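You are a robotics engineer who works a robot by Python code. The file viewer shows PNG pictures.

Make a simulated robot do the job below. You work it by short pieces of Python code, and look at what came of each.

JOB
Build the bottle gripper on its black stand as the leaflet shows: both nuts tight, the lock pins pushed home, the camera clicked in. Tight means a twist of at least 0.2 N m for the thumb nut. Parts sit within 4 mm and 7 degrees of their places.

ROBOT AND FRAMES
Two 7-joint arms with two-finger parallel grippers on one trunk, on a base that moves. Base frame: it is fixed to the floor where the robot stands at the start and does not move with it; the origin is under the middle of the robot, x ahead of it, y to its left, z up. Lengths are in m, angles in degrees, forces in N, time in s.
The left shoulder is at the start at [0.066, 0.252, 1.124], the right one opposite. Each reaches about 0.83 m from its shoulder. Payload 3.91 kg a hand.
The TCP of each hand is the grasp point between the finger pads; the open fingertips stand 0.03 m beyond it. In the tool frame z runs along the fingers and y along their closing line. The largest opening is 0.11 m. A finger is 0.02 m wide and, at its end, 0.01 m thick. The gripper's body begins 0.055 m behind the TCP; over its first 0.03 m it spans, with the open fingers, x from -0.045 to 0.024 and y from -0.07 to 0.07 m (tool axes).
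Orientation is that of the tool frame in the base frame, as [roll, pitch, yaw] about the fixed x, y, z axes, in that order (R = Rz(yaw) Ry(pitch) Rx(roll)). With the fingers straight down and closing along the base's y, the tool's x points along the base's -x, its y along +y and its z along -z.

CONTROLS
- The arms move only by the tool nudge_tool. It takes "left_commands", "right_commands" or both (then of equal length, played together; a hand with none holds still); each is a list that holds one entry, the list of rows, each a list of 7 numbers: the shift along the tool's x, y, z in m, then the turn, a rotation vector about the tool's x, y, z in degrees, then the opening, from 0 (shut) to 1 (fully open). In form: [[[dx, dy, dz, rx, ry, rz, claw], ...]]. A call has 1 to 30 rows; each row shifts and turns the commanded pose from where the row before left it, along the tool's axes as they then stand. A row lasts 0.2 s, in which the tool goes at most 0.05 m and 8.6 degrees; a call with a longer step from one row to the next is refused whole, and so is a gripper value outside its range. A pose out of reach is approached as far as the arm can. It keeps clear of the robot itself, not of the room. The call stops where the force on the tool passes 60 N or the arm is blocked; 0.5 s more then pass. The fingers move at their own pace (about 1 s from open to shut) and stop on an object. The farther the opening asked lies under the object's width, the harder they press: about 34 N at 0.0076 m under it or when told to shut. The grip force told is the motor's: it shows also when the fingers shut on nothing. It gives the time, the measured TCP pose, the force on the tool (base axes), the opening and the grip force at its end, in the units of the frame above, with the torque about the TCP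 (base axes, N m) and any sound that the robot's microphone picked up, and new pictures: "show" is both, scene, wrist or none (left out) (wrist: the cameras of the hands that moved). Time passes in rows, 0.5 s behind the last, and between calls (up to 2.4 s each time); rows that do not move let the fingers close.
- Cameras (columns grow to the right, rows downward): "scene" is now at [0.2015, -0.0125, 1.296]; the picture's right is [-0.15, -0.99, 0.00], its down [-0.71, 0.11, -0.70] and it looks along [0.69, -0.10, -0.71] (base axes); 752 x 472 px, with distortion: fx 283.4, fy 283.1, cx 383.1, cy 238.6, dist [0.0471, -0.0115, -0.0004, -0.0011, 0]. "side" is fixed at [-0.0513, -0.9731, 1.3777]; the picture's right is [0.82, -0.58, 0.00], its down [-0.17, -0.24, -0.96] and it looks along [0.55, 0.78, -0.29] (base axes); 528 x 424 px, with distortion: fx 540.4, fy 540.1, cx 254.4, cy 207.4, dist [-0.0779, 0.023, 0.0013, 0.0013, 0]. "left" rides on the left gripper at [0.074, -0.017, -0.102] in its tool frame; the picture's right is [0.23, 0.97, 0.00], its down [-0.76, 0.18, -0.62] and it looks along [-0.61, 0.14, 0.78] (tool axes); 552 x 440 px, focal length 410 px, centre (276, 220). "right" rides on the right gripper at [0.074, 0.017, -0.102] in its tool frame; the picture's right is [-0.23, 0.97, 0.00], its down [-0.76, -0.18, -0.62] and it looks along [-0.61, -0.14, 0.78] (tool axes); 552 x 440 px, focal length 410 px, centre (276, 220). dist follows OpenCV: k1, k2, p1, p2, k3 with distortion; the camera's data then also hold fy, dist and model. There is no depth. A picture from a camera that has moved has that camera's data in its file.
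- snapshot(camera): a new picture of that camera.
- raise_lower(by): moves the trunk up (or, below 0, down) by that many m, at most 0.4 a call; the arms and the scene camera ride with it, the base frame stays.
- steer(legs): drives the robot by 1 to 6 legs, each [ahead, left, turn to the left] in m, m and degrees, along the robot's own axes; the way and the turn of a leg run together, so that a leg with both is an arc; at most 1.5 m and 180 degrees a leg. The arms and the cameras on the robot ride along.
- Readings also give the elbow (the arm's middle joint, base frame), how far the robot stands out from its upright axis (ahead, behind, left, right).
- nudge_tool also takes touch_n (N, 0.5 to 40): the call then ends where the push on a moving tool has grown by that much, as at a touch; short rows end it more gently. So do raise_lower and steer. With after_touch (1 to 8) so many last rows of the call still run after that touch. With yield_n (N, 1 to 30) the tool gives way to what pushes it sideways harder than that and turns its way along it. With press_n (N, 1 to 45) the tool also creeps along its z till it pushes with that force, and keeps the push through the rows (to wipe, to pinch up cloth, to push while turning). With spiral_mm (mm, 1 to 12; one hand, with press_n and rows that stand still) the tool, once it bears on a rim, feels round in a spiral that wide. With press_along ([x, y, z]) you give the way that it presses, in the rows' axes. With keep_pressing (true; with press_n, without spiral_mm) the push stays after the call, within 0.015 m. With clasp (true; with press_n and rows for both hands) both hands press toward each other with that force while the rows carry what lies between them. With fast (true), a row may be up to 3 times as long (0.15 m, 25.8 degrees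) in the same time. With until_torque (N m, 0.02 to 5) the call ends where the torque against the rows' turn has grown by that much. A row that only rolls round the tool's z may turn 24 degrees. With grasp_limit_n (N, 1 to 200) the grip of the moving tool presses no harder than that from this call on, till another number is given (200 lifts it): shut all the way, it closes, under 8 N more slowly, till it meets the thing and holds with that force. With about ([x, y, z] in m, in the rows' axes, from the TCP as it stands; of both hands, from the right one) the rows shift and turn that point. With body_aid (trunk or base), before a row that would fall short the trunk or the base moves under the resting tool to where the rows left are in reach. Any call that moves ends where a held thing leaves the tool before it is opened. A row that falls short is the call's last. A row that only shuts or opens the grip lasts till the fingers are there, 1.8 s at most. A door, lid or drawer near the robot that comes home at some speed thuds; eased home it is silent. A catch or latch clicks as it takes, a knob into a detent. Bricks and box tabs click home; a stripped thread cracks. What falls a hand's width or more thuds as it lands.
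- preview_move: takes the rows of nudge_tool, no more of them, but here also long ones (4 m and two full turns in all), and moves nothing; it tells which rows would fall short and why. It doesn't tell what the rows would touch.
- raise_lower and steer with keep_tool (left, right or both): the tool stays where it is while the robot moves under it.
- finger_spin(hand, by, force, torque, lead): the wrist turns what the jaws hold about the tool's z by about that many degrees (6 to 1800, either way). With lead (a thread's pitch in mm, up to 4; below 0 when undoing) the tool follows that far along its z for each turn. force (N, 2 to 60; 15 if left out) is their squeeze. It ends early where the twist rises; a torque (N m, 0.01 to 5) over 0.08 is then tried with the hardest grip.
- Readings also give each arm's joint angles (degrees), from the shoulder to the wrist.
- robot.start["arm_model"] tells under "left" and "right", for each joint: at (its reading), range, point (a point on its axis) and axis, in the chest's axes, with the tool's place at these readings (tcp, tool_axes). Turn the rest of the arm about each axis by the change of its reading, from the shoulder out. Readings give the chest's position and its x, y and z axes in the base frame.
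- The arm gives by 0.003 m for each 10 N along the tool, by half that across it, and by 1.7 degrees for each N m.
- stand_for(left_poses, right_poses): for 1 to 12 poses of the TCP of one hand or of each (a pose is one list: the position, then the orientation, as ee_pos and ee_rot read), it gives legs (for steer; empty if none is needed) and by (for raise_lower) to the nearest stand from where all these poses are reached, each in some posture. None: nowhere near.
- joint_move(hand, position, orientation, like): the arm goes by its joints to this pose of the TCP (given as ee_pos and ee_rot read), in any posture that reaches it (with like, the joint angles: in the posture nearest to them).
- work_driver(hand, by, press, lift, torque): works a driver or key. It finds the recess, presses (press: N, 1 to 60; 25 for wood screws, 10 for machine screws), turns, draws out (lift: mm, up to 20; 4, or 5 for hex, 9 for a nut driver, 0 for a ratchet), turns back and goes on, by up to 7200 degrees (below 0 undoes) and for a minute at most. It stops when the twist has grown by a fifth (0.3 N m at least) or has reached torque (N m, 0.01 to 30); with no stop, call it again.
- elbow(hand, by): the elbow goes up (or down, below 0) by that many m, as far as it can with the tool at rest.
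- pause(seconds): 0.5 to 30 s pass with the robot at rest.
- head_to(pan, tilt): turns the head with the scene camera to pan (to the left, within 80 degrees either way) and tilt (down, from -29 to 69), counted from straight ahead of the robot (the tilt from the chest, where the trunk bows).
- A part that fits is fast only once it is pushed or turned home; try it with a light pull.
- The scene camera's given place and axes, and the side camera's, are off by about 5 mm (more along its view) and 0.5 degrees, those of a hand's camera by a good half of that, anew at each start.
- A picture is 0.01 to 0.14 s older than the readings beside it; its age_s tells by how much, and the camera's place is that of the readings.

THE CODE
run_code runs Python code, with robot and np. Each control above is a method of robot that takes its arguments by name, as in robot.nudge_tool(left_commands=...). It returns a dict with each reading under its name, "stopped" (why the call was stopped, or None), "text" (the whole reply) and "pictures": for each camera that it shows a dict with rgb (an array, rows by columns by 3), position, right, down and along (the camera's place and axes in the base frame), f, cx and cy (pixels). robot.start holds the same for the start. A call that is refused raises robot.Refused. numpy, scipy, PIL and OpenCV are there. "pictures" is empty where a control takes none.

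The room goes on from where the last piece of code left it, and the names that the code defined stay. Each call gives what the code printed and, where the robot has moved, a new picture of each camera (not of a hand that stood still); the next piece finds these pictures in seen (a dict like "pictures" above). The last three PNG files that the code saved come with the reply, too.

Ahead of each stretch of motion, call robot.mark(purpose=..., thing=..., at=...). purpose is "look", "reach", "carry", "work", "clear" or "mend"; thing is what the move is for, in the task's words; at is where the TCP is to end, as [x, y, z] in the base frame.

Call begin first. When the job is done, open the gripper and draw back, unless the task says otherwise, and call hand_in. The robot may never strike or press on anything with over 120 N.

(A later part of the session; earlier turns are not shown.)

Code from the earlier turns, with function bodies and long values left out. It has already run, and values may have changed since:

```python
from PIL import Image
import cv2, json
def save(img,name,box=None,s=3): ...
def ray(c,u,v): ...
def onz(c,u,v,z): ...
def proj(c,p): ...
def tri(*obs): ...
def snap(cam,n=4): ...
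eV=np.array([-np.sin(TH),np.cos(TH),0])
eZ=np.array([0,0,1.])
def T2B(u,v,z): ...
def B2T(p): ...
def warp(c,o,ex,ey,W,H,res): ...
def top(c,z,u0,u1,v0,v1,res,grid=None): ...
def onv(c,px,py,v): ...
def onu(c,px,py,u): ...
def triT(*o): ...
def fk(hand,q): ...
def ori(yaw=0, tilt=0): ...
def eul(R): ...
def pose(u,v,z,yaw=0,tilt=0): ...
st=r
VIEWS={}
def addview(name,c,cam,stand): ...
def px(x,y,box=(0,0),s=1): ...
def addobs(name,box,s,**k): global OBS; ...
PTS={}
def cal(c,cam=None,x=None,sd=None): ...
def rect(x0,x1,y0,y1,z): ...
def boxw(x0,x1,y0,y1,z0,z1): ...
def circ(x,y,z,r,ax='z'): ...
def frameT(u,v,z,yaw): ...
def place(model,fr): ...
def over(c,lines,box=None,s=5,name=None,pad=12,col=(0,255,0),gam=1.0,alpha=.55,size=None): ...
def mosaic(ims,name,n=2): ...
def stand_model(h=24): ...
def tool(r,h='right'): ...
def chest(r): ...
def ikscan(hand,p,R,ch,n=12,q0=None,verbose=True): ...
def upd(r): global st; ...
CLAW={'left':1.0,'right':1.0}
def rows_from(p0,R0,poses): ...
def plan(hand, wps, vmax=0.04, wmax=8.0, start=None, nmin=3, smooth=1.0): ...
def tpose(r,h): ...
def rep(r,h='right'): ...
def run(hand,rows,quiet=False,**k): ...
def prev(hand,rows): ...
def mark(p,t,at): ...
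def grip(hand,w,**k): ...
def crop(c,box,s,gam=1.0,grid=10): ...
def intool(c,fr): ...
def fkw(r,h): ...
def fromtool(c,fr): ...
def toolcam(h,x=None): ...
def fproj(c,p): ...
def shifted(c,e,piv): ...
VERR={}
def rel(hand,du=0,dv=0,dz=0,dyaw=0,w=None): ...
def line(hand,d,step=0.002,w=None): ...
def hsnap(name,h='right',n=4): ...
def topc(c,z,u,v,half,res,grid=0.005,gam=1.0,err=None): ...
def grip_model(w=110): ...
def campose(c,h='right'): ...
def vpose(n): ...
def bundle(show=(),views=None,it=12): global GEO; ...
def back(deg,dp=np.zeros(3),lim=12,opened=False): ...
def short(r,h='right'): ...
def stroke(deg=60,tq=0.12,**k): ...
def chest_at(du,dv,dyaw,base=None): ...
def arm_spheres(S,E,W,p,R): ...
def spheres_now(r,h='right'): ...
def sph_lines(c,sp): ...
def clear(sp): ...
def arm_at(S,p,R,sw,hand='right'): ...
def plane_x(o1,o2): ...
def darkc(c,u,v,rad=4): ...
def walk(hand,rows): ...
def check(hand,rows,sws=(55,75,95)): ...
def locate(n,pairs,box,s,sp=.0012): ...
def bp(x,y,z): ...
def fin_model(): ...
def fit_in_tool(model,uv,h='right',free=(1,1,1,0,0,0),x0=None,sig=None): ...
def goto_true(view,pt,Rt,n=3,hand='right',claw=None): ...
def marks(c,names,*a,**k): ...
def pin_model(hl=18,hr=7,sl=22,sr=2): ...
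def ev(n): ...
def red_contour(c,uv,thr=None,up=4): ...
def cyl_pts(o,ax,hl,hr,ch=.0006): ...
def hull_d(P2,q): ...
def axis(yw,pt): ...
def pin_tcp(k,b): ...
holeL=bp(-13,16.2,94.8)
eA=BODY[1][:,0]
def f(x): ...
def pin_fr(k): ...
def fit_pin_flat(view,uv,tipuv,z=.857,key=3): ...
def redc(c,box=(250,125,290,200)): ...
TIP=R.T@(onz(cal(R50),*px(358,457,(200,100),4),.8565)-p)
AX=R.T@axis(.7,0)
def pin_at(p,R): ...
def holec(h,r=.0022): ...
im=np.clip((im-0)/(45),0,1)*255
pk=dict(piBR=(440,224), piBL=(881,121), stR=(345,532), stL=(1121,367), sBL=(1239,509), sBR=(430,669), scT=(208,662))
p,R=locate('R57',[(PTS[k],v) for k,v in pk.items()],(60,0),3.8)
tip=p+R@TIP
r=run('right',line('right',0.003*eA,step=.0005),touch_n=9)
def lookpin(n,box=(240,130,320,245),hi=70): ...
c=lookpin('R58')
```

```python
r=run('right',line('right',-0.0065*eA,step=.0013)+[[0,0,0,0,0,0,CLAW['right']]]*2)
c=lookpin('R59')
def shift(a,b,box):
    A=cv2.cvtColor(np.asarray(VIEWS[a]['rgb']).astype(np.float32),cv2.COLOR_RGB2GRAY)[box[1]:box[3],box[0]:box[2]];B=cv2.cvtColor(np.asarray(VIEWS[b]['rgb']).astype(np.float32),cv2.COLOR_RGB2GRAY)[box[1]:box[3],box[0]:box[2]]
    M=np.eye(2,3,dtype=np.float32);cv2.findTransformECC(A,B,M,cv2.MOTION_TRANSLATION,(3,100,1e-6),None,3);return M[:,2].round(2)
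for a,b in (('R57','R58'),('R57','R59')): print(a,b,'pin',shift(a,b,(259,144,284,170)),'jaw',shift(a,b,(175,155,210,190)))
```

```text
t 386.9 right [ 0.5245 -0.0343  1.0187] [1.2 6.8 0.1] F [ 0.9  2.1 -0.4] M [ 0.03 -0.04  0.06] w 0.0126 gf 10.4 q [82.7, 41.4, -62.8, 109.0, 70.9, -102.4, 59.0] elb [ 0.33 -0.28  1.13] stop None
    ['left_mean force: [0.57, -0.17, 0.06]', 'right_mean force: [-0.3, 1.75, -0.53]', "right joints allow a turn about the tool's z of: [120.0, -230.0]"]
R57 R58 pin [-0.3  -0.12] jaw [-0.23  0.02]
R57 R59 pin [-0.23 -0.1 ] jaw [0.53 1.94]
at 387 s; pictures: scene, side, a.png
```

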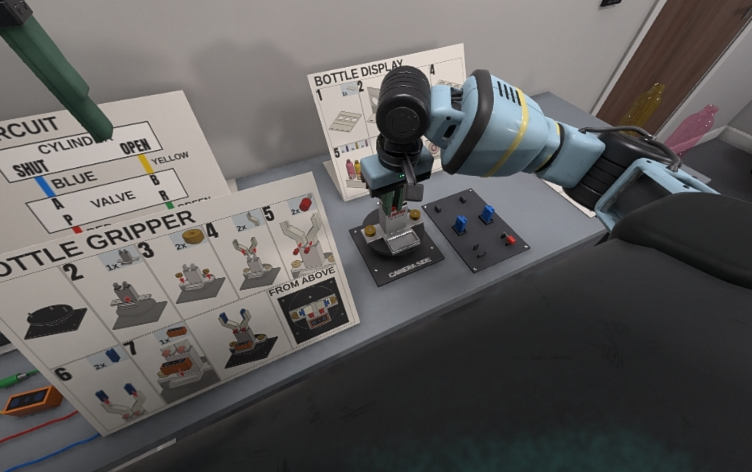

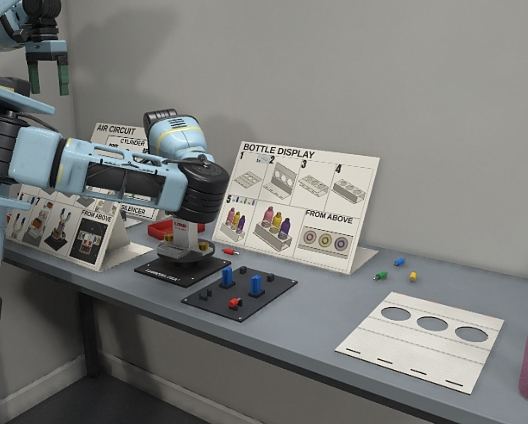

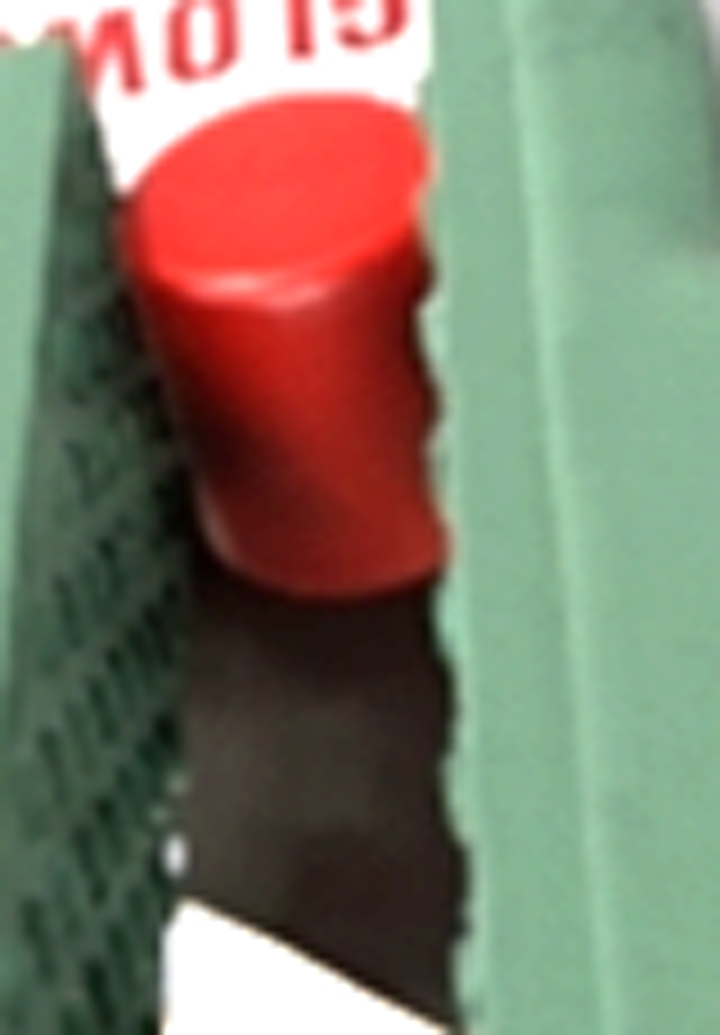

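```python
r=run('right',line('right',-0.0018*eA,step=.0009)+[[0,0,0,0,0,0,CLAW['right']]]*3)
c=lookpin('R60')
for a,b in (('R57','R59'),('R57','R60')): print(a,b,'pin',shift(a,b,(259,144,284,170)),'jaw',shift(a,b,(175,155,210,190)),'wf',shift(a,b,(360,222,410,250)))
```

```text
t 388.0 right [ 0.5218 -0.0351  1.0197] [1.2 6.8 0.1] F [0.3 0.9 0.5] M [ 0.02 -0.04  0.08] w 0.0126 gf 11.3 q [82.6, 41.6, -62.8, 109.4, 70.9, -102.4, 59.3] elb [ 0.33 -0.28  1.13] stop None
    ['left_mean force: [-0.04, 0.27, -0.2]', 'right_mean force: [0.03, 1.64, 0.22]', "right joints allow a turn about the tool's z of: [110.0, -230.0]"]
R57 R59 pin [-0.23 -0.1 ] jaw [0.53 1.94] wf [2.63 3.58]
Traceback (most recent call last):
  File "code109", line 3, in <module>
    for a,b in (('R57','R59'),('R57','R60')): print(a,b,'pin',shift(a,b,(259,144,284,170)),'jaw',shift(a,b,(175,155,210,190)),'wf',shift(a,b,(360,222,410,250)))
                                                                                                 ~~~~~^^^^^^^^^^^^^^^^^^^^^^^
  File "code108", line 5, in shift
    M=np.eye(2,3,dtype=np.float32);cv2.findTransformECC(A,B,M,cv2.MOTION_TRANSLATION,(3,100,1e-6),None,3);return M[:,2].round(2)
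                                   ~~~~~~~~~~~~~~~~~~~~^^^^^^^^^^^^^^^^^^^^^^^^^^^^^^^^^^^^^^^^^^^^^^^^^^
cv2.error: OpenCV(4.12.0) /io/opencv/modules/video/src/ecc.cpp:589: error: (-7:Iterations do not converge) The algorithm stopped before its convergence. The correlation is going to be minimized. Images may be uncorrelated or non-overlapped in function 'findTransformECC'
at 388 s; pictures: scene, side, a.png
```

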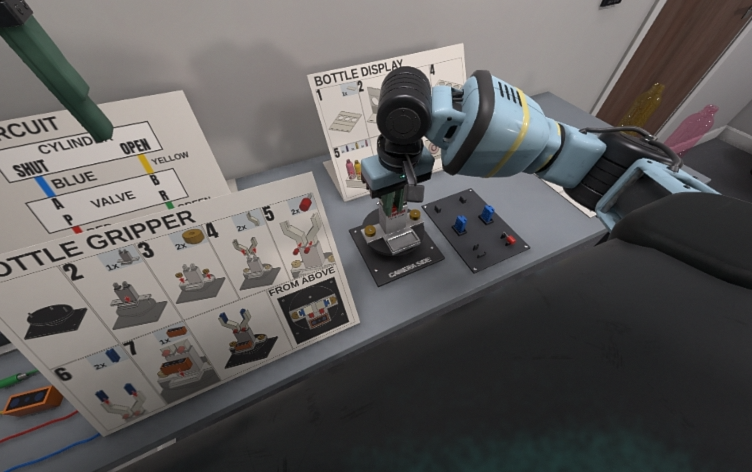

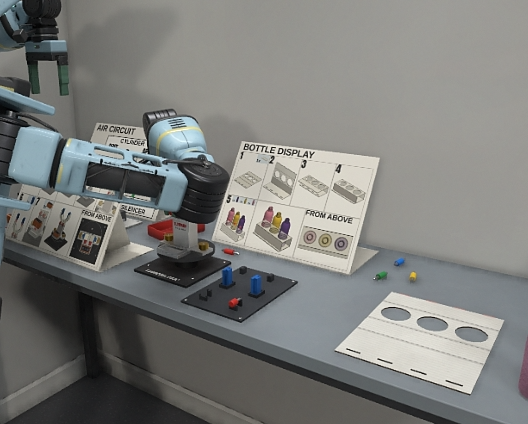

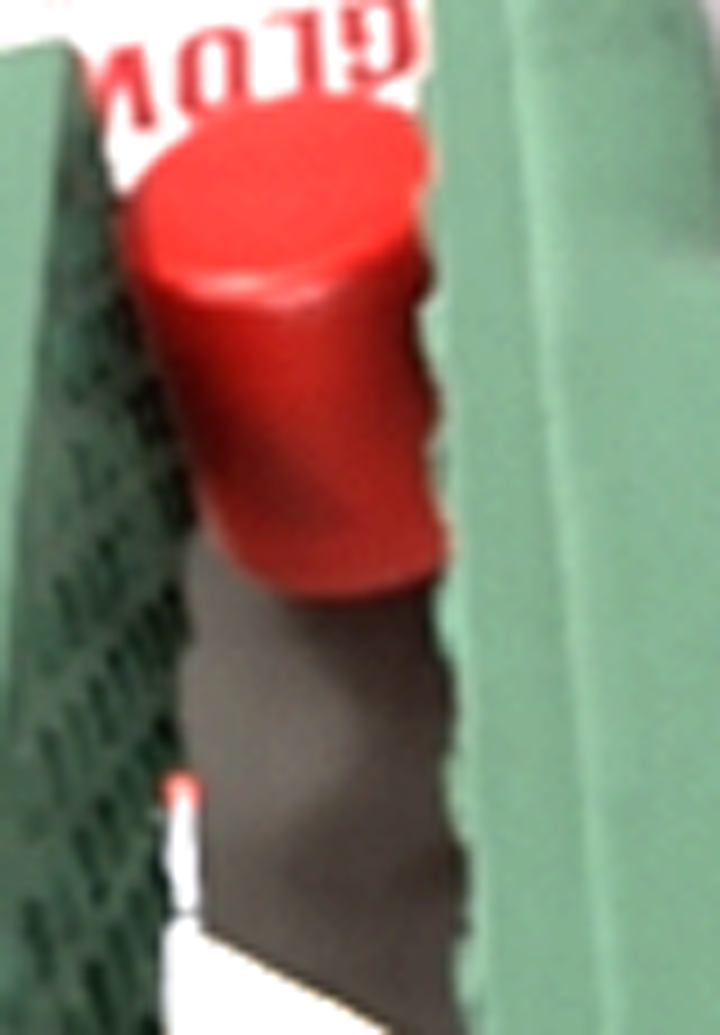

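```python
p0,R0=tool(st,'right')
mark('work','first lock pin',p0)
r=grip('right',0.019,quiet=True)
r=run('right',line('right',-0.0045*eA-0.0015*eZ+0.0005*eV,step=.0025),quiet=True)
r=grip('right',0,grasp_limit_n=28)
c=lookpin('R61',hi=110)
```

```text
t 390.1 right [ 0.5178 -0.0351  1.0179] [1.2 6.8 0.1] F [-1.7  0.2 -0.7] M [-0.02  0.02  0.01] w 0.0125 gf 25.6 q [82.2, 42.0, -62.8, 110.3, 70.9, -102.4, 59.8] elb [ 0.33 -0.28  1.13] stop None
    ['left_mean force: [0.07, 0.05, 0.13]', 'right_mean force: [-0.13, 0.27, 0.05]', "right joints allow a turn about the tool's z of: [110.0, -230.0]"]
at 390 s; pictures: scene, right, side, a.png
```

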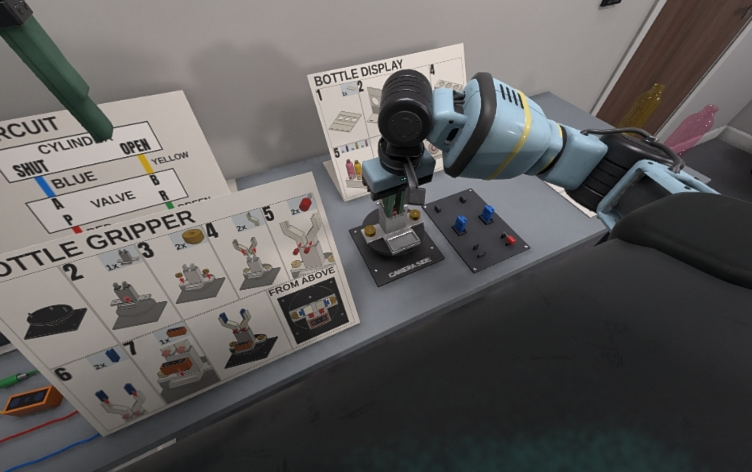

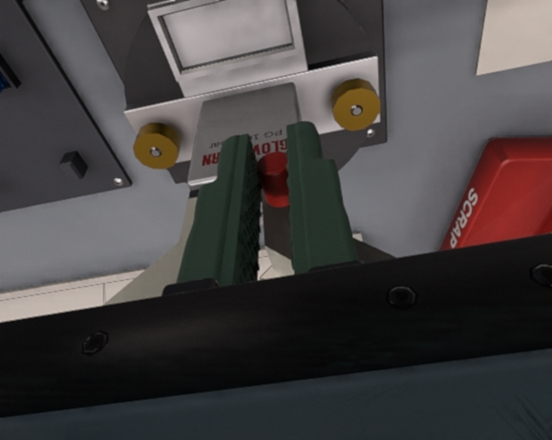

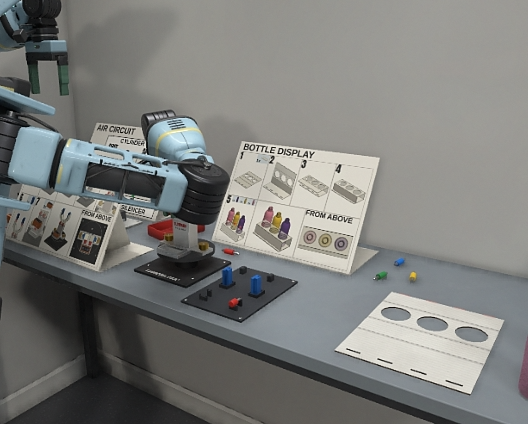

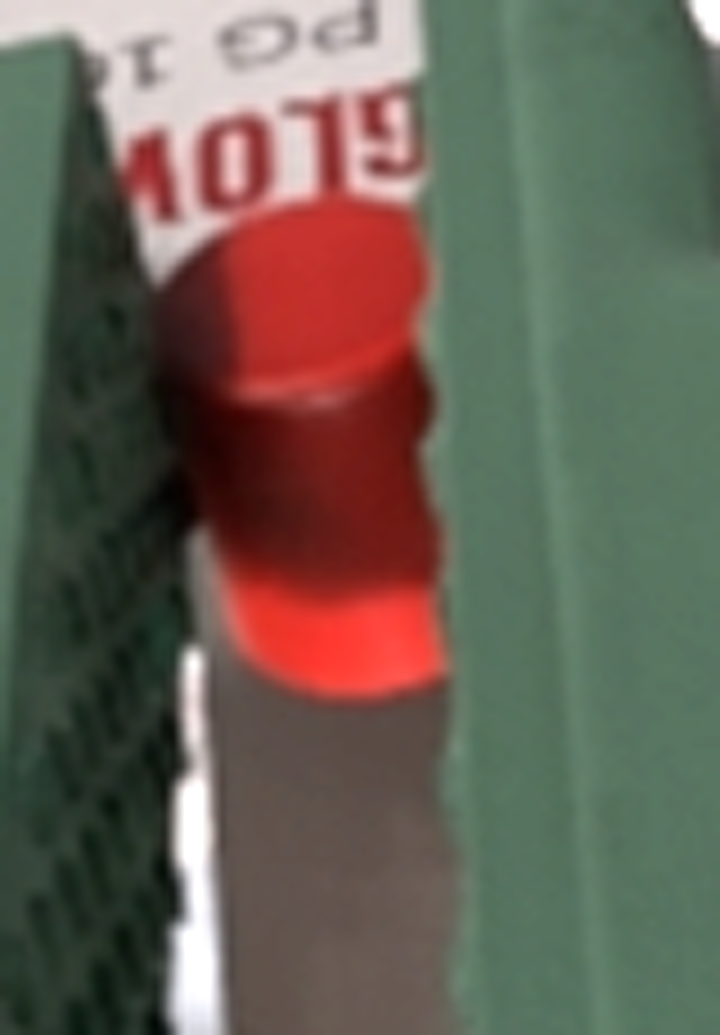

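```python
r=run('right',line('right',0.0125*eA,step=.001),touch_n=22)
print([l for l in r['text'].split('\n') if 'sound' in l or 'click' in l or 'heard' in l])
c=lookpin('R62',hi=110)
print('pin',shift('R61','R62',(262,155,284,180)))
marks(c,['scFR','piFR','piFL','piBR','piBL','stR','stL','jLfi','sBL','sBR','scT'],'b.png',(60,0,400,260),3.8)
```

```text
t 392.9 right [ 0.5215 -0.0338  1.0177] [ 1.4  5.7 -0.1] F [-21.1  -0.9   2. ] M [ 0.02  0.33 -0.02] w 0.0123 gf 26.3 q [82.7, 40.9, -62.9, 107.9, 71.4, -102.9, 58.5] elb [ 0.33 -0.28  1.13] stop None
    ["right joints allow a turn about the tool's z of: [120.0, -230.0]"]
[]
pin [-0.6  -0.37]
at 393 s; pictures: scene, right, side, a.png, b.png
```

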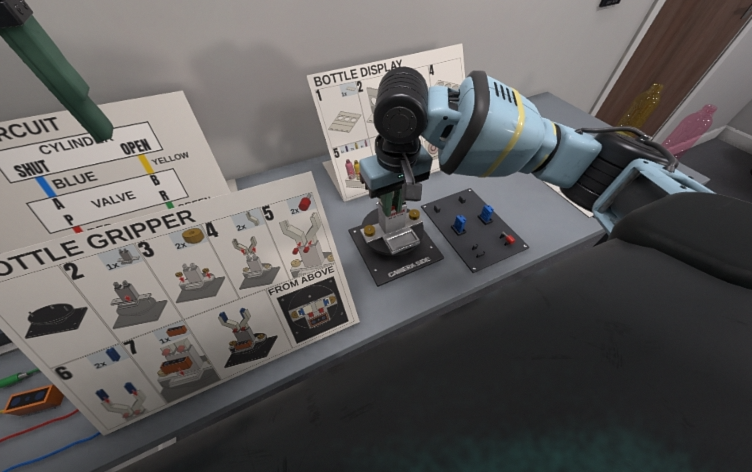

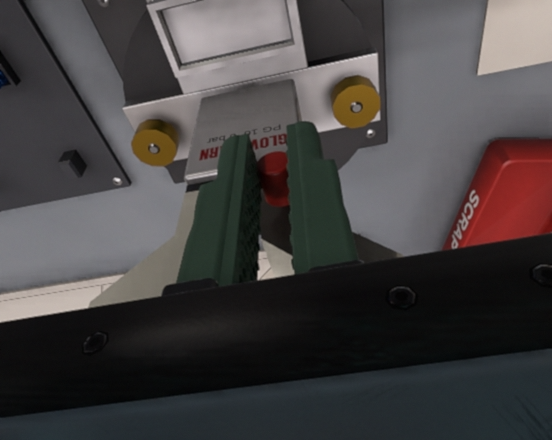

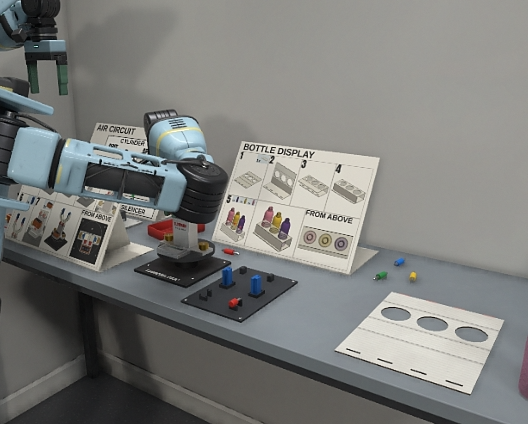

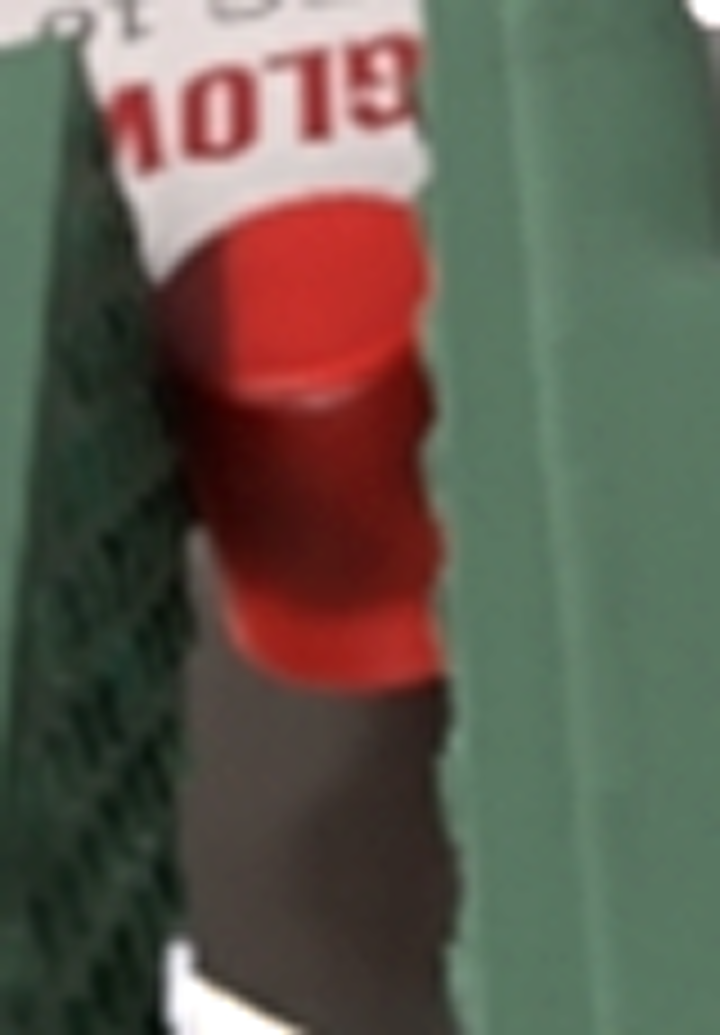

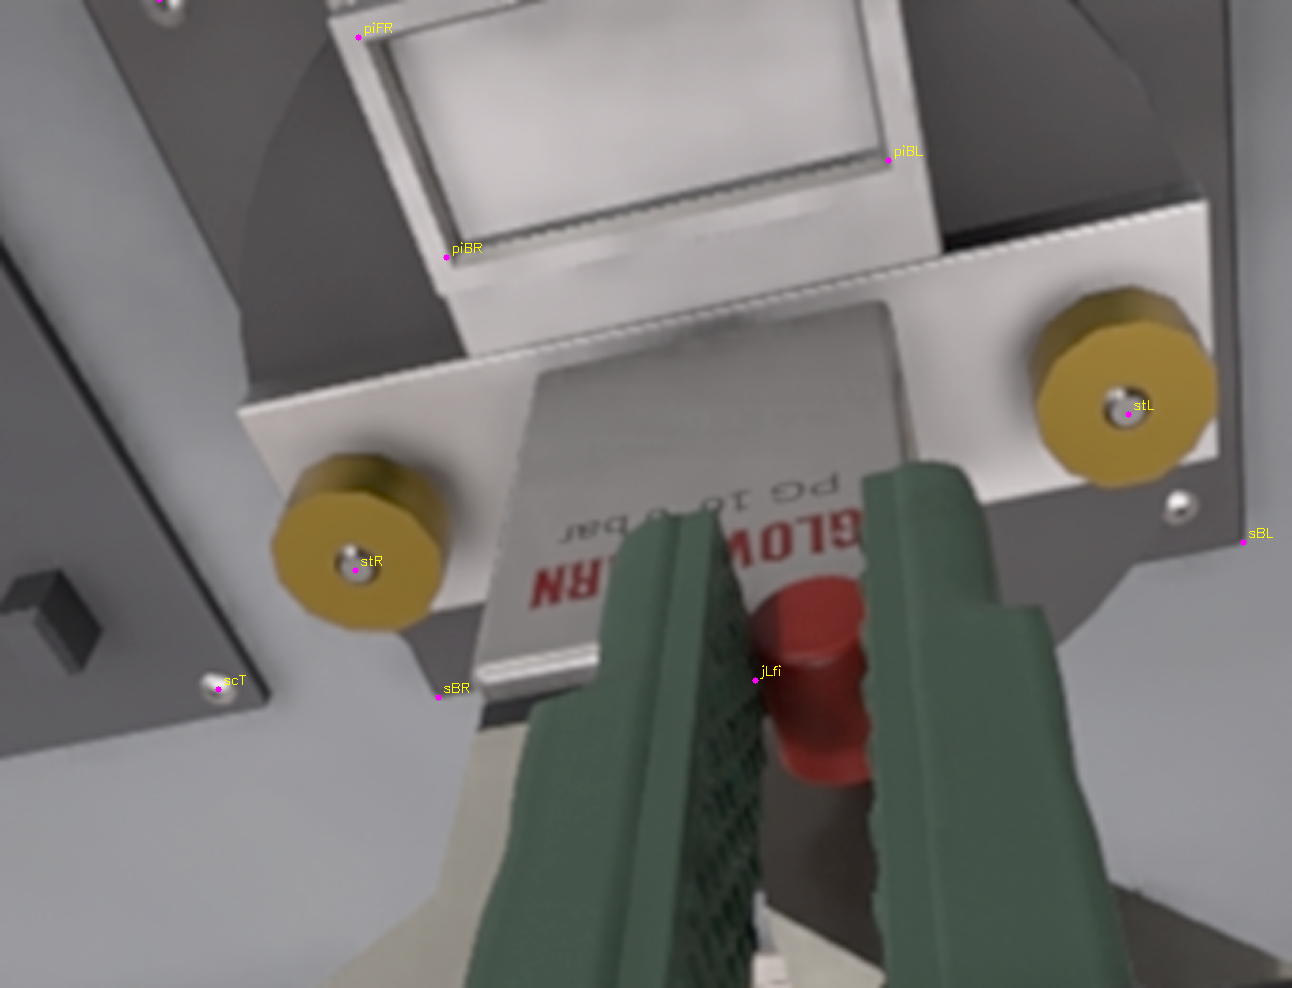

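```python
r=run('right',line('right',-0.0113*eA,step=.002)+[[0,0,0,0,0,0,CLAW['right']]]*3)
c=lookpin('R63',hi=110)
for a,b in (('R62','R61'),('R62','R63')): print(a,b,'pin',shift(a,b,(262,155,284,180)),'jaw',shift(a,b,(178,160,212,195)))
```

```text
t 394.8 right [ 0.5185 -0.0339  1.0168] [1.2 6.8 0. ] F [ 0.2  1.1 -1. ] M [ 0.01 -0.03 -0.01] w 0.0123 gf 26.7 q [82.1, 41.8, -62.6, 110.1, 70.8, -102.5, 59.6] elb [ 0.33 -0.29  1.13] stop None
    ['left_mean force: [0.13, 0.03, 0.08]', 'right_mean force: [0.27, 0.1, -0.05]', "right joints allow a turn about the tool's z of: [110.0, -230.0]"]
Traceback (most recent call last):
  File "code112", line 3, in <module>
    for a,b in (('R62','R61'),('R62','R63')): print(a,b,'pin',shift(a,b,(262,155,284,180)),'jaw',shift(a,b,(178,160,212,195)))
                                                                                                 ~~~~~^^^^^^^^^^^^^^^^^^^^^^^
  File "code108", line 5, in shift
    M=np.eye(2,3,dtype=np.float32);cv2.findTransformECC(A,B,M,cv2.MOTION_TRANSLATION,(3,100,1e-6),None,3);return M[:,2].round(2)
                                   ~~~~~~~~~~~~~~~~~~~~^^^^^^^^^^^^^^^^^^^^^^^^^^^^^^^^^^^^^^^^^^^^^^^^^^
cv2.error: OpenCV(4.12.0) /io/opencv/modules/video/src/ecc.cpp:589: error: (-7:Iterations do not converge) The algorithm stopped before its convergence. The correlation is going to be minimized. Images may be uncorrelated or non-overlapped in function 'findTransformECC'
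at 395 s; pictures: scene, side, a.png
```

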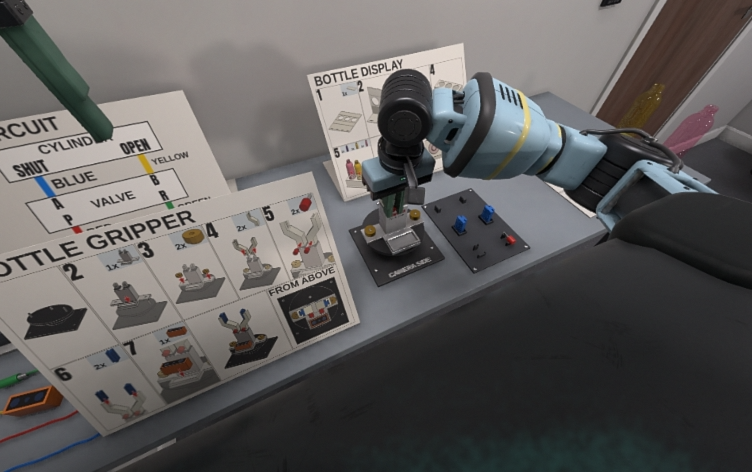

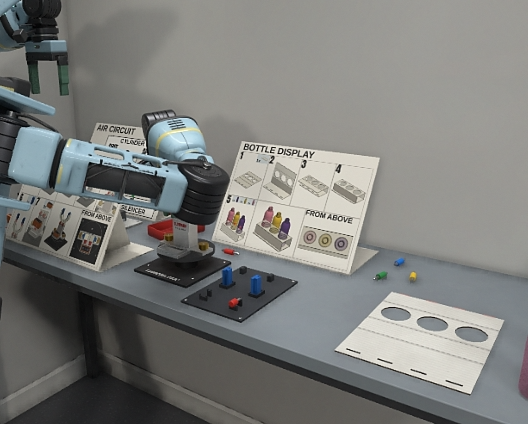

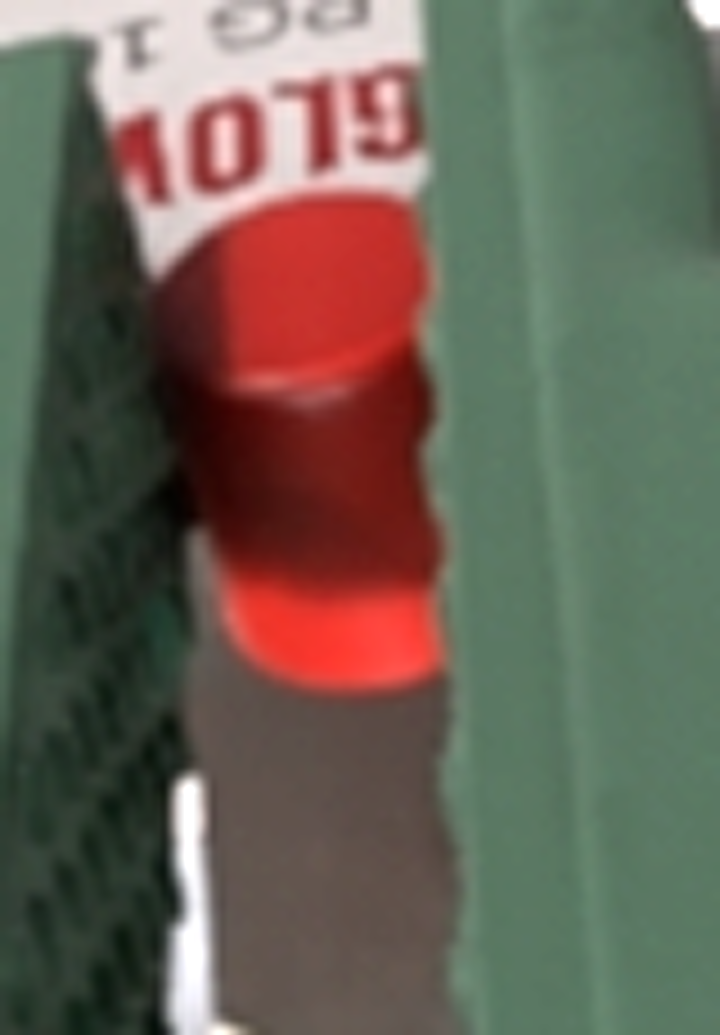

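```python
def gray(c): return cv2.cvtColor(np.asarray(c['rgb']).astype(np.float32),cv2.COLOR_RGB2GRAY)
def track(a,b,X,h=7,sr=7):
    # where the patch round world point X of view a lies in view b
    ua=fproj(ev(a),X[None])[0];ub=fproj(ev(b) if b in VERR else cal(VIEWS[b]),X[None])[0]
    A,B=gray(VIEWS[a]),gray(VIEWS[b]);H,W=A.shape
    if min(*ua,*ub)<h+2 or max(ua[0],ub[0])>W-h-2 or max(ua[1],ub[1])>H-h-2: return None,0
    T=cv2.resize(cv2.getRectSubPix(A,(2*h+1,2*h+1),tuple(map(float,ua))),None,fx=8,fy=8,interpolation=cv2.INTER_CUBIC)
    S=cv2.resize(cv2.getRectSubPix(B,(2*(h+sr)+1,)*2,tuple(map(float,ub))),None,fx=8,fy=8,interpolation=cv2.INTER_CUBIC)
    m=cv2.matchTemplate(S,T,cv2.TM_CCOEFF_NORMED);_,v,_,l=cv2.minMaxLoc(m)
    return ub+np.array(l)/8-sr,v
def autoloc(b,a,names=('scFR','piFR','piFL','piBR','piBL','stR','stL','sBL','sBR','scT'),thr=.85):
    pr=[]
    for k in names:
        X=PTS[k] if isinstance(k,str) else k
        u,v=track(a,b,X)
        if v>thr: pr.append((X,tuple(u)))
    print(len(pr),end=' ');return locate(b,pr,(0,0),1)
for n in ('R56','R57','R58','R59','R60','R61','R62','R63'):
    p,R=autoloc(n,'R55');print('     tip(old grip)-hole',(B2T(p+R@TIP-holeL)*1000).round(2))
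```

```text
8 R56 true [ 0.5114 -0.0361  1.0178] [1.03 6.67 0.04] err [-1.8 -1.1 -2.6] res [0.4 0.2 0.3 0.2 0.3 0.7 0.5 0.5]
     tip(old grip)-hole [ 3.36 -1.52 -0.82]
7 R57 true [ 0.5237 -0.0359  1.0176] [1.02 6.51 0.06] err [-0.7 -2.  -1.9] res [0.3 0.4 0.1 0.3 0.8 0.7 0.7]
     tip(old grip)-hole [15.58 -1.27 -1.1 ]
7 R58 true [ 0.5241 -0.0357  1.0178] [ 1.08  6.04 -0.04] err [-0.5 -2.  -1.8] res [0.4 0.4 0.1 0.4 0.7 0.7 0.8]
     tip(old grip)-hole [15.78 -1.11 -1.1 ]
7 R59 true [ 0.5227 -0.0358  1.0173] [1.06 6.73 0.07] err [-1.7 -1.5 -1.4] res [0.4 0.4 0.2 0.2 0.6 0.5 0.7]
     tip(old grip)-hole [14.69 -1.18 -1.27]
7 R60 true [ 0.5205 -0.0358  1.0175] [1.07 6.71 0.08] err [-1.4 -0.7 -2.2] res [0.3 0.2 0.2 0.4 0.7 0.3 0.7]
     tip(old grip)-hole [12.38 -1.22 -1.  ]
8 R61 true [ 0.5165 -0.0359  1.0155] [1.03 6.7  0.07] err [-1.2 -0.8 -2.4] res [0.3 0.2 0.4 0.2 0.2 0.6 0.2 0.6]
     tip(old grip)-hole [ 8.47 -1.32 -3.03]
8 R62 true [ 0.5203 -0.0356  1.0159] [ 1.25  5.63 -0.12] err [-1.2 -1.8 -1.8] res [0.3 0.3 0.3 0.4 0.4 0.5 0.6 0.9]
     tip(old grip)-hole [11.79 -0.99 -3.21]
8 R63 true [ 0.5176 -0.0356  1.0154] [1.05 6.73 0.  ] err [-0.9 -1.7 -1.4] res [0.2 0.2 0.1 0.4 0.3 0.3 0.1 0.7]
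     tip(old grip)-hole [ 9.55 -1.01 -3.12]
at 395 s; pictures: none, as the robot has not moved
```

```python
def track(a,b,X,h=7,sr=7):
    ua=fproj(cal(ev(a)),X[None])[0];ub=fproj(cal(VIEWS[b]),X[None])[0]
    A,B=gray(VIEWS[a]),gray(VIEWS[b]);H,W=A.shape
    if min(*ua,*ub)<h+2 or max(ua[0],ub[0])>W-h-2 or max(ua[1],ub[1])>H-h-2: return None,0
    T=cv2.resize(cv2.getRectSubPix(A,(2*h+1,2*h+1),tuple(map(float,ua))),None,fx=8,fy=8,interpolation=cv2.INTER_CUBIC)
    S=cv2.resize(cv2.getRectSubPix(B,(2*(h+sr)+1,)*2,tuple(map(float,ub))),None,fx=8,fy=8,interpolation=cv2.INTER_CUBIC)
    m=cv2.matchTemplate(S,T,cv2.TM_CCOEFF_NORMED);_,v,_,l=cv2.minMaxLoc(m)
    return ub+np.array(l)/8-sr,v
for n in ('R54','R56','R57','R58','R59','R60','R61','R62','R63'):
    p,R=autoloc(n,'R55');print('     tip(old grip)-hole',(B2T(p+R@TIP-holeL)*1000).round(2))
def wface(h,dx=0):
    y=np.cross(eZ,eA);return np.array([h+dx*eA+a*y+b*eZ for a,b in((-.01,.015),(-.01,-.0115),(.01,-.0115),(.01,.015))])
ims=[]
for n in ('R55','R56','R57'):
    c=dict(ev(n));c['rgb']=np.clip(np.asarray(c['rgb']).astype(float)/(130 if n!='R57' else 70),0,1)*255
    p,R=vpose(n);p=p+.001*eA;a=R@AX;y=R[:,1];tip=p+R@TIP
    sh=[np.array([tip-.018*a+s*.002*y,tip+s*.002*y]) for s in(1,-1)]
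    ims.append(over(c,pin_at(p,R)+sh+[holec(holeL),wface(holeL)],box=(250,130,305,245),s=9,alpha=.4))
Image.fromarray(np.hstack(ims)).save('a.png')
```

```text
10 R54 true [ 0.4985 -0.0348  1.0191] [ 0.71  6.78 -0.01] err [-1.8 -1.3 -0.3] res [0.  0.2 0.1 0.2 0.5 0.1 0.2 0.2 0.2 0.2]
     tip(old grip)-hole [-9.58 -0.4   0.63]
8 R56 true [ 0.5122 -0.0347  1.0201] [1.2  6.77 0.1 ] err [-1.1  0.3 -0.3] res [0.1 0.1 0.4 0.1 0.1 0.  0.  0. ]
     tip(old grip)-hole [4.13 0.02 1.6 ]
7 R57 true [ 0.5244 -0.0343  1.0201] [1.17 6.59 0.09] err [ 0.  -0.5  0.6] res [0.1 0.5 0.6 0.3 0.3 0.3 0.1]
     tip(old grip)-hole [16.28  0.37  1.44]
7 R58 true [ 0.5248 -0.0341  1.0203] [ 1.22  6.12 -0.01] err [ 0.2 -0.4  0.7] res [0.1 0.4 0.3 0.4 0.  0.3 0.1]
     tip(old grip)-hole [16.5   0.53  1.43]
7 R59 true [ 0.5234 -0.0342  1.0197] [1.22 6.81 0.1 ] err [-1.  0.  1.] res [0.2 0.6 0.3 0.3 0.1 0.2 0.1]
     tip(old grip)-hole [15.41  0.47  1.2 ]
6 R60 true [ 0.5214 -0.0344  1.0198] [1.2  6.79 0.13] err [-0.4  0.7  0.1] res [0.2 0.2 0.2 0.1 0.2 0. ]
     tip(old grip)-hole [13.34  0.28  1.31]
7 R61 true [ 0.5173 -0.0345  1.0179] [1.2  6.79 0.12] err [-0.4  0.6 -0. ] res [0.2 0.2 0.2 0.1 0.1 0.1 0.1]
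     tip(old grip)-hole [ 9.28  0.22 -0.62]
8 R62 true [ 0.5211 -0.0341  1.0183] [ 1.4   5.71 -0.09] err [-0.4 -0.3  0.6] res [0.4 0.3 0.6 0.4 0.3 0.2 0.2 0.1]
     tip(old grip)-hole [12.62  0.6  -0.77]
7 R63 true [ 0.5184 -0.0341  1.0177] [1.21 6.81 0.05] err [-0.1 -0.2  0.9] res [0.1 0.4 0.2 0.2 0.3 0.2 0.2]
     tip(old grip)-hole [10.41  0.55 -0.75]
at 395 s; pictures: a.png
```

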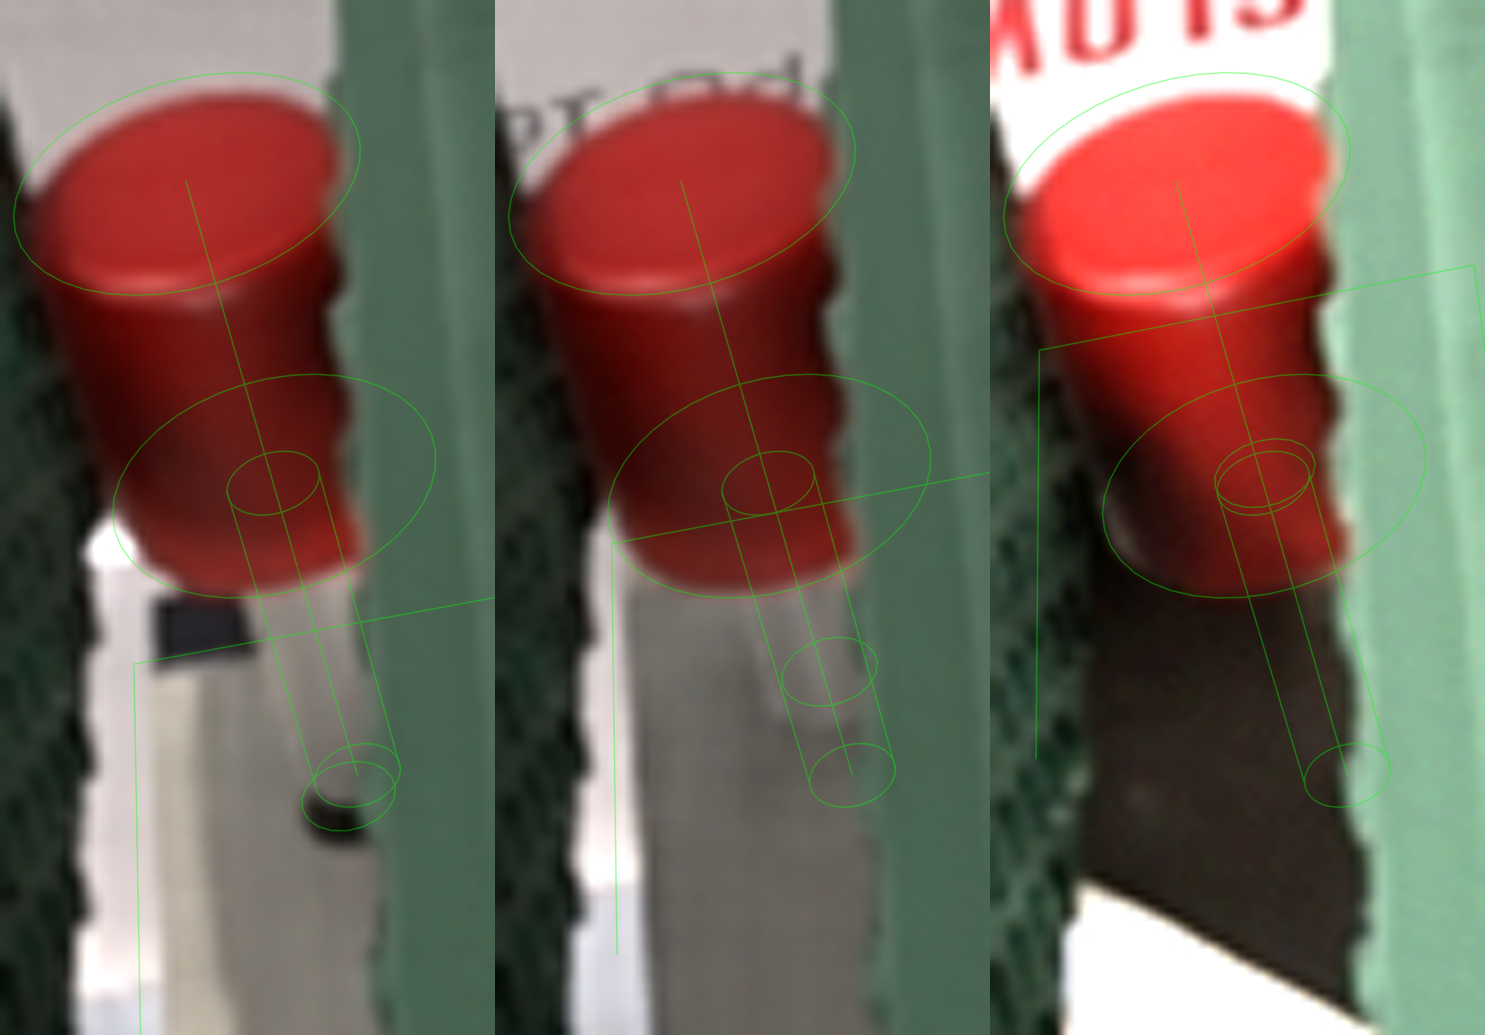

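```python
p0,R0=tool(st,'right')
mark('work','first lock pin',p0+0.002*eA)
r=run('right',line('right',-0.0185*eA,step=.003),touch_n=3)
c=lookpin('R64',hi=130)
p,R=autoloc('R64','R55');print('     tip(old grip)-hole',(B2T(p+R@TIP-holeL)*1000).round(2))
```

```text
t 396.6 right [ 0.5009 -0.0346  1.0175] [1.2 6.8 0. ] F [-0.  -0.1  0.3] M [-0.   -0.01 -0.01] w 0.0123 gf 26.4 q [81.1, 43.3, -62.2, 114.4, 71.2, -103.1, 62.2] elb [ 0.33 -0.29  1.13] stop None
    ["right joints allow a turn about the tool's z of: [110.0, -230.0]"]
10 R64 true [ 0.4995 -0.0344  1.0181] [1.21 6.83 0.04] err [-1.4  0.2  0.6] res [0.1 0.2 0.3 0.2 0.3 0.2 0.2 0.4 0.2 0.2]
     tip(old grip)-hole [-8.49  0.31 -0.41]
at 397 s; pictures: scene, right, side, a.png
```

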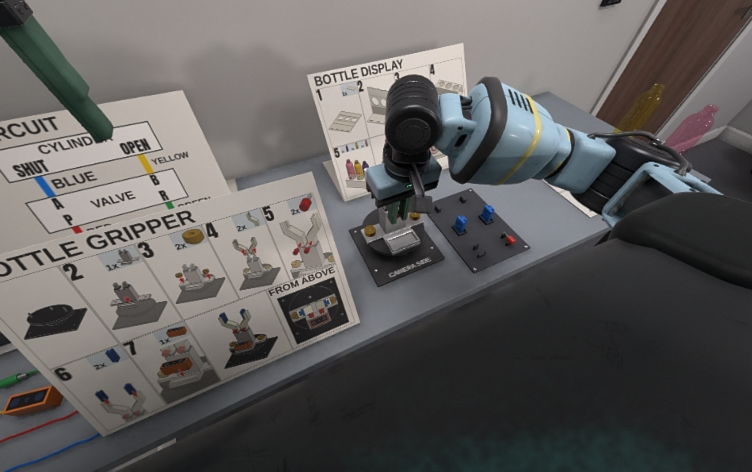

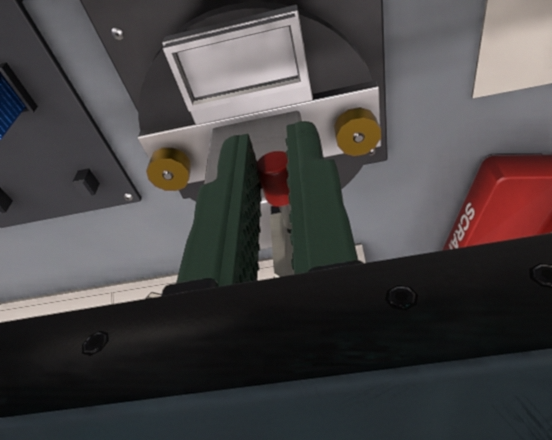

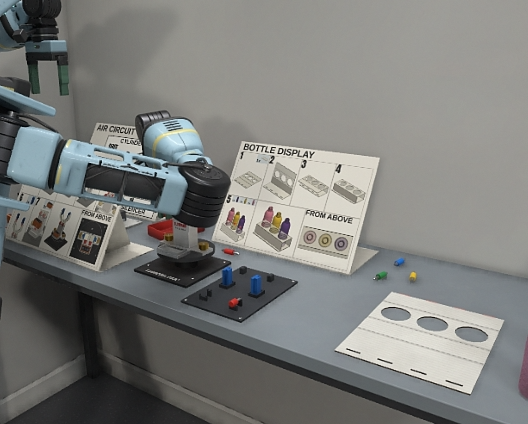

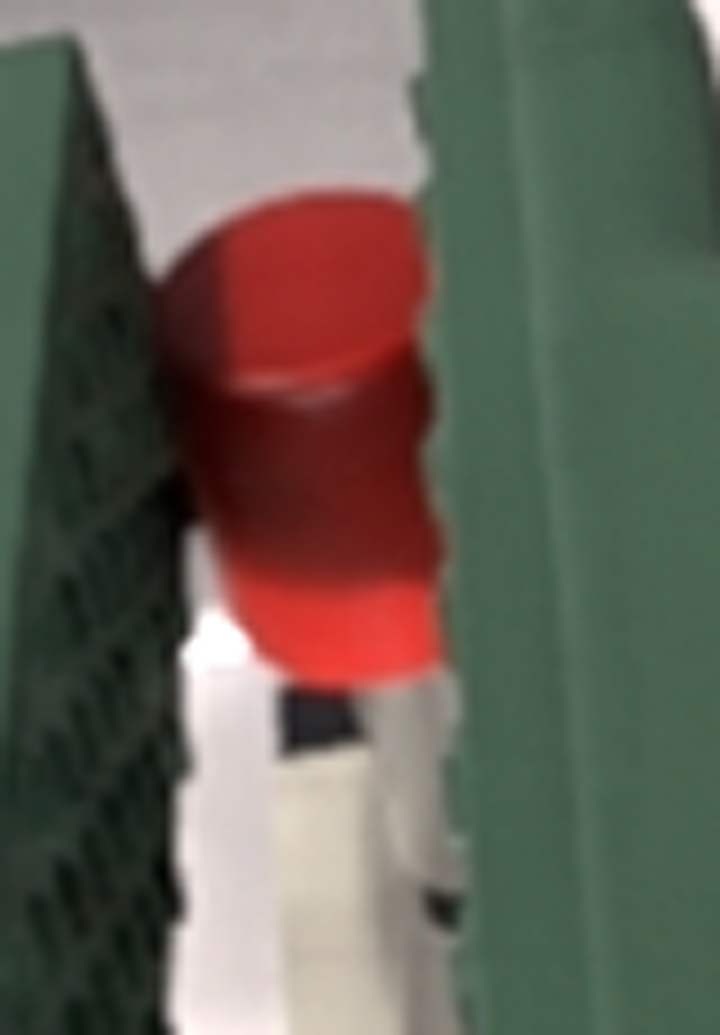

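```python
r=run('right',line('right',0.024*eA-0.0003*eZ,step=.002),touch_n=2.5)
c=lookpin('R65',hi=130)
p,R=autoloc('R65','R55');print('     tip(old grip)-hole',(B2T(p+R@TIP-holeL)*1000).round(2))
```

```text
t 399.7 right [ 0.5222 -0.0339  1.0173] [1.2 6.8 0. ] F [-0.1 -0.2  0.6] M [ 0.02  0.03 -0.02] w 0.0123 gf 26.4 q [82.0, 41.4, -62.3, 109.5, 70.5, -102.7, 59.2] elb [ 0.33 -0.28  1.13] stop stopped in row 13 (right hand): the force on the tool changed by as much as was asked; the commanded pose now lies on the row's line, as far along as the tool got
    ["right joints allow a turn about the tool's z of: [110.0, -230.0]", "stopped in row 13 (right hand): the force on the tool changed by as much as was asked; the commanded pose now lies on the row's line, as far along as the tool got"]
7 R65 true [ 0.5207 -0.0339  1.0179] [1.19 6.79 0.03] err [-1.5 -0.1  0.6] res [0.2 0.6 0.4 0.4 0.2 0.2 0.1]
     tip(old grip)-hole [12.64  0.73 -0.58]
at 400 s; pictures: scene, right, side, a.png
```

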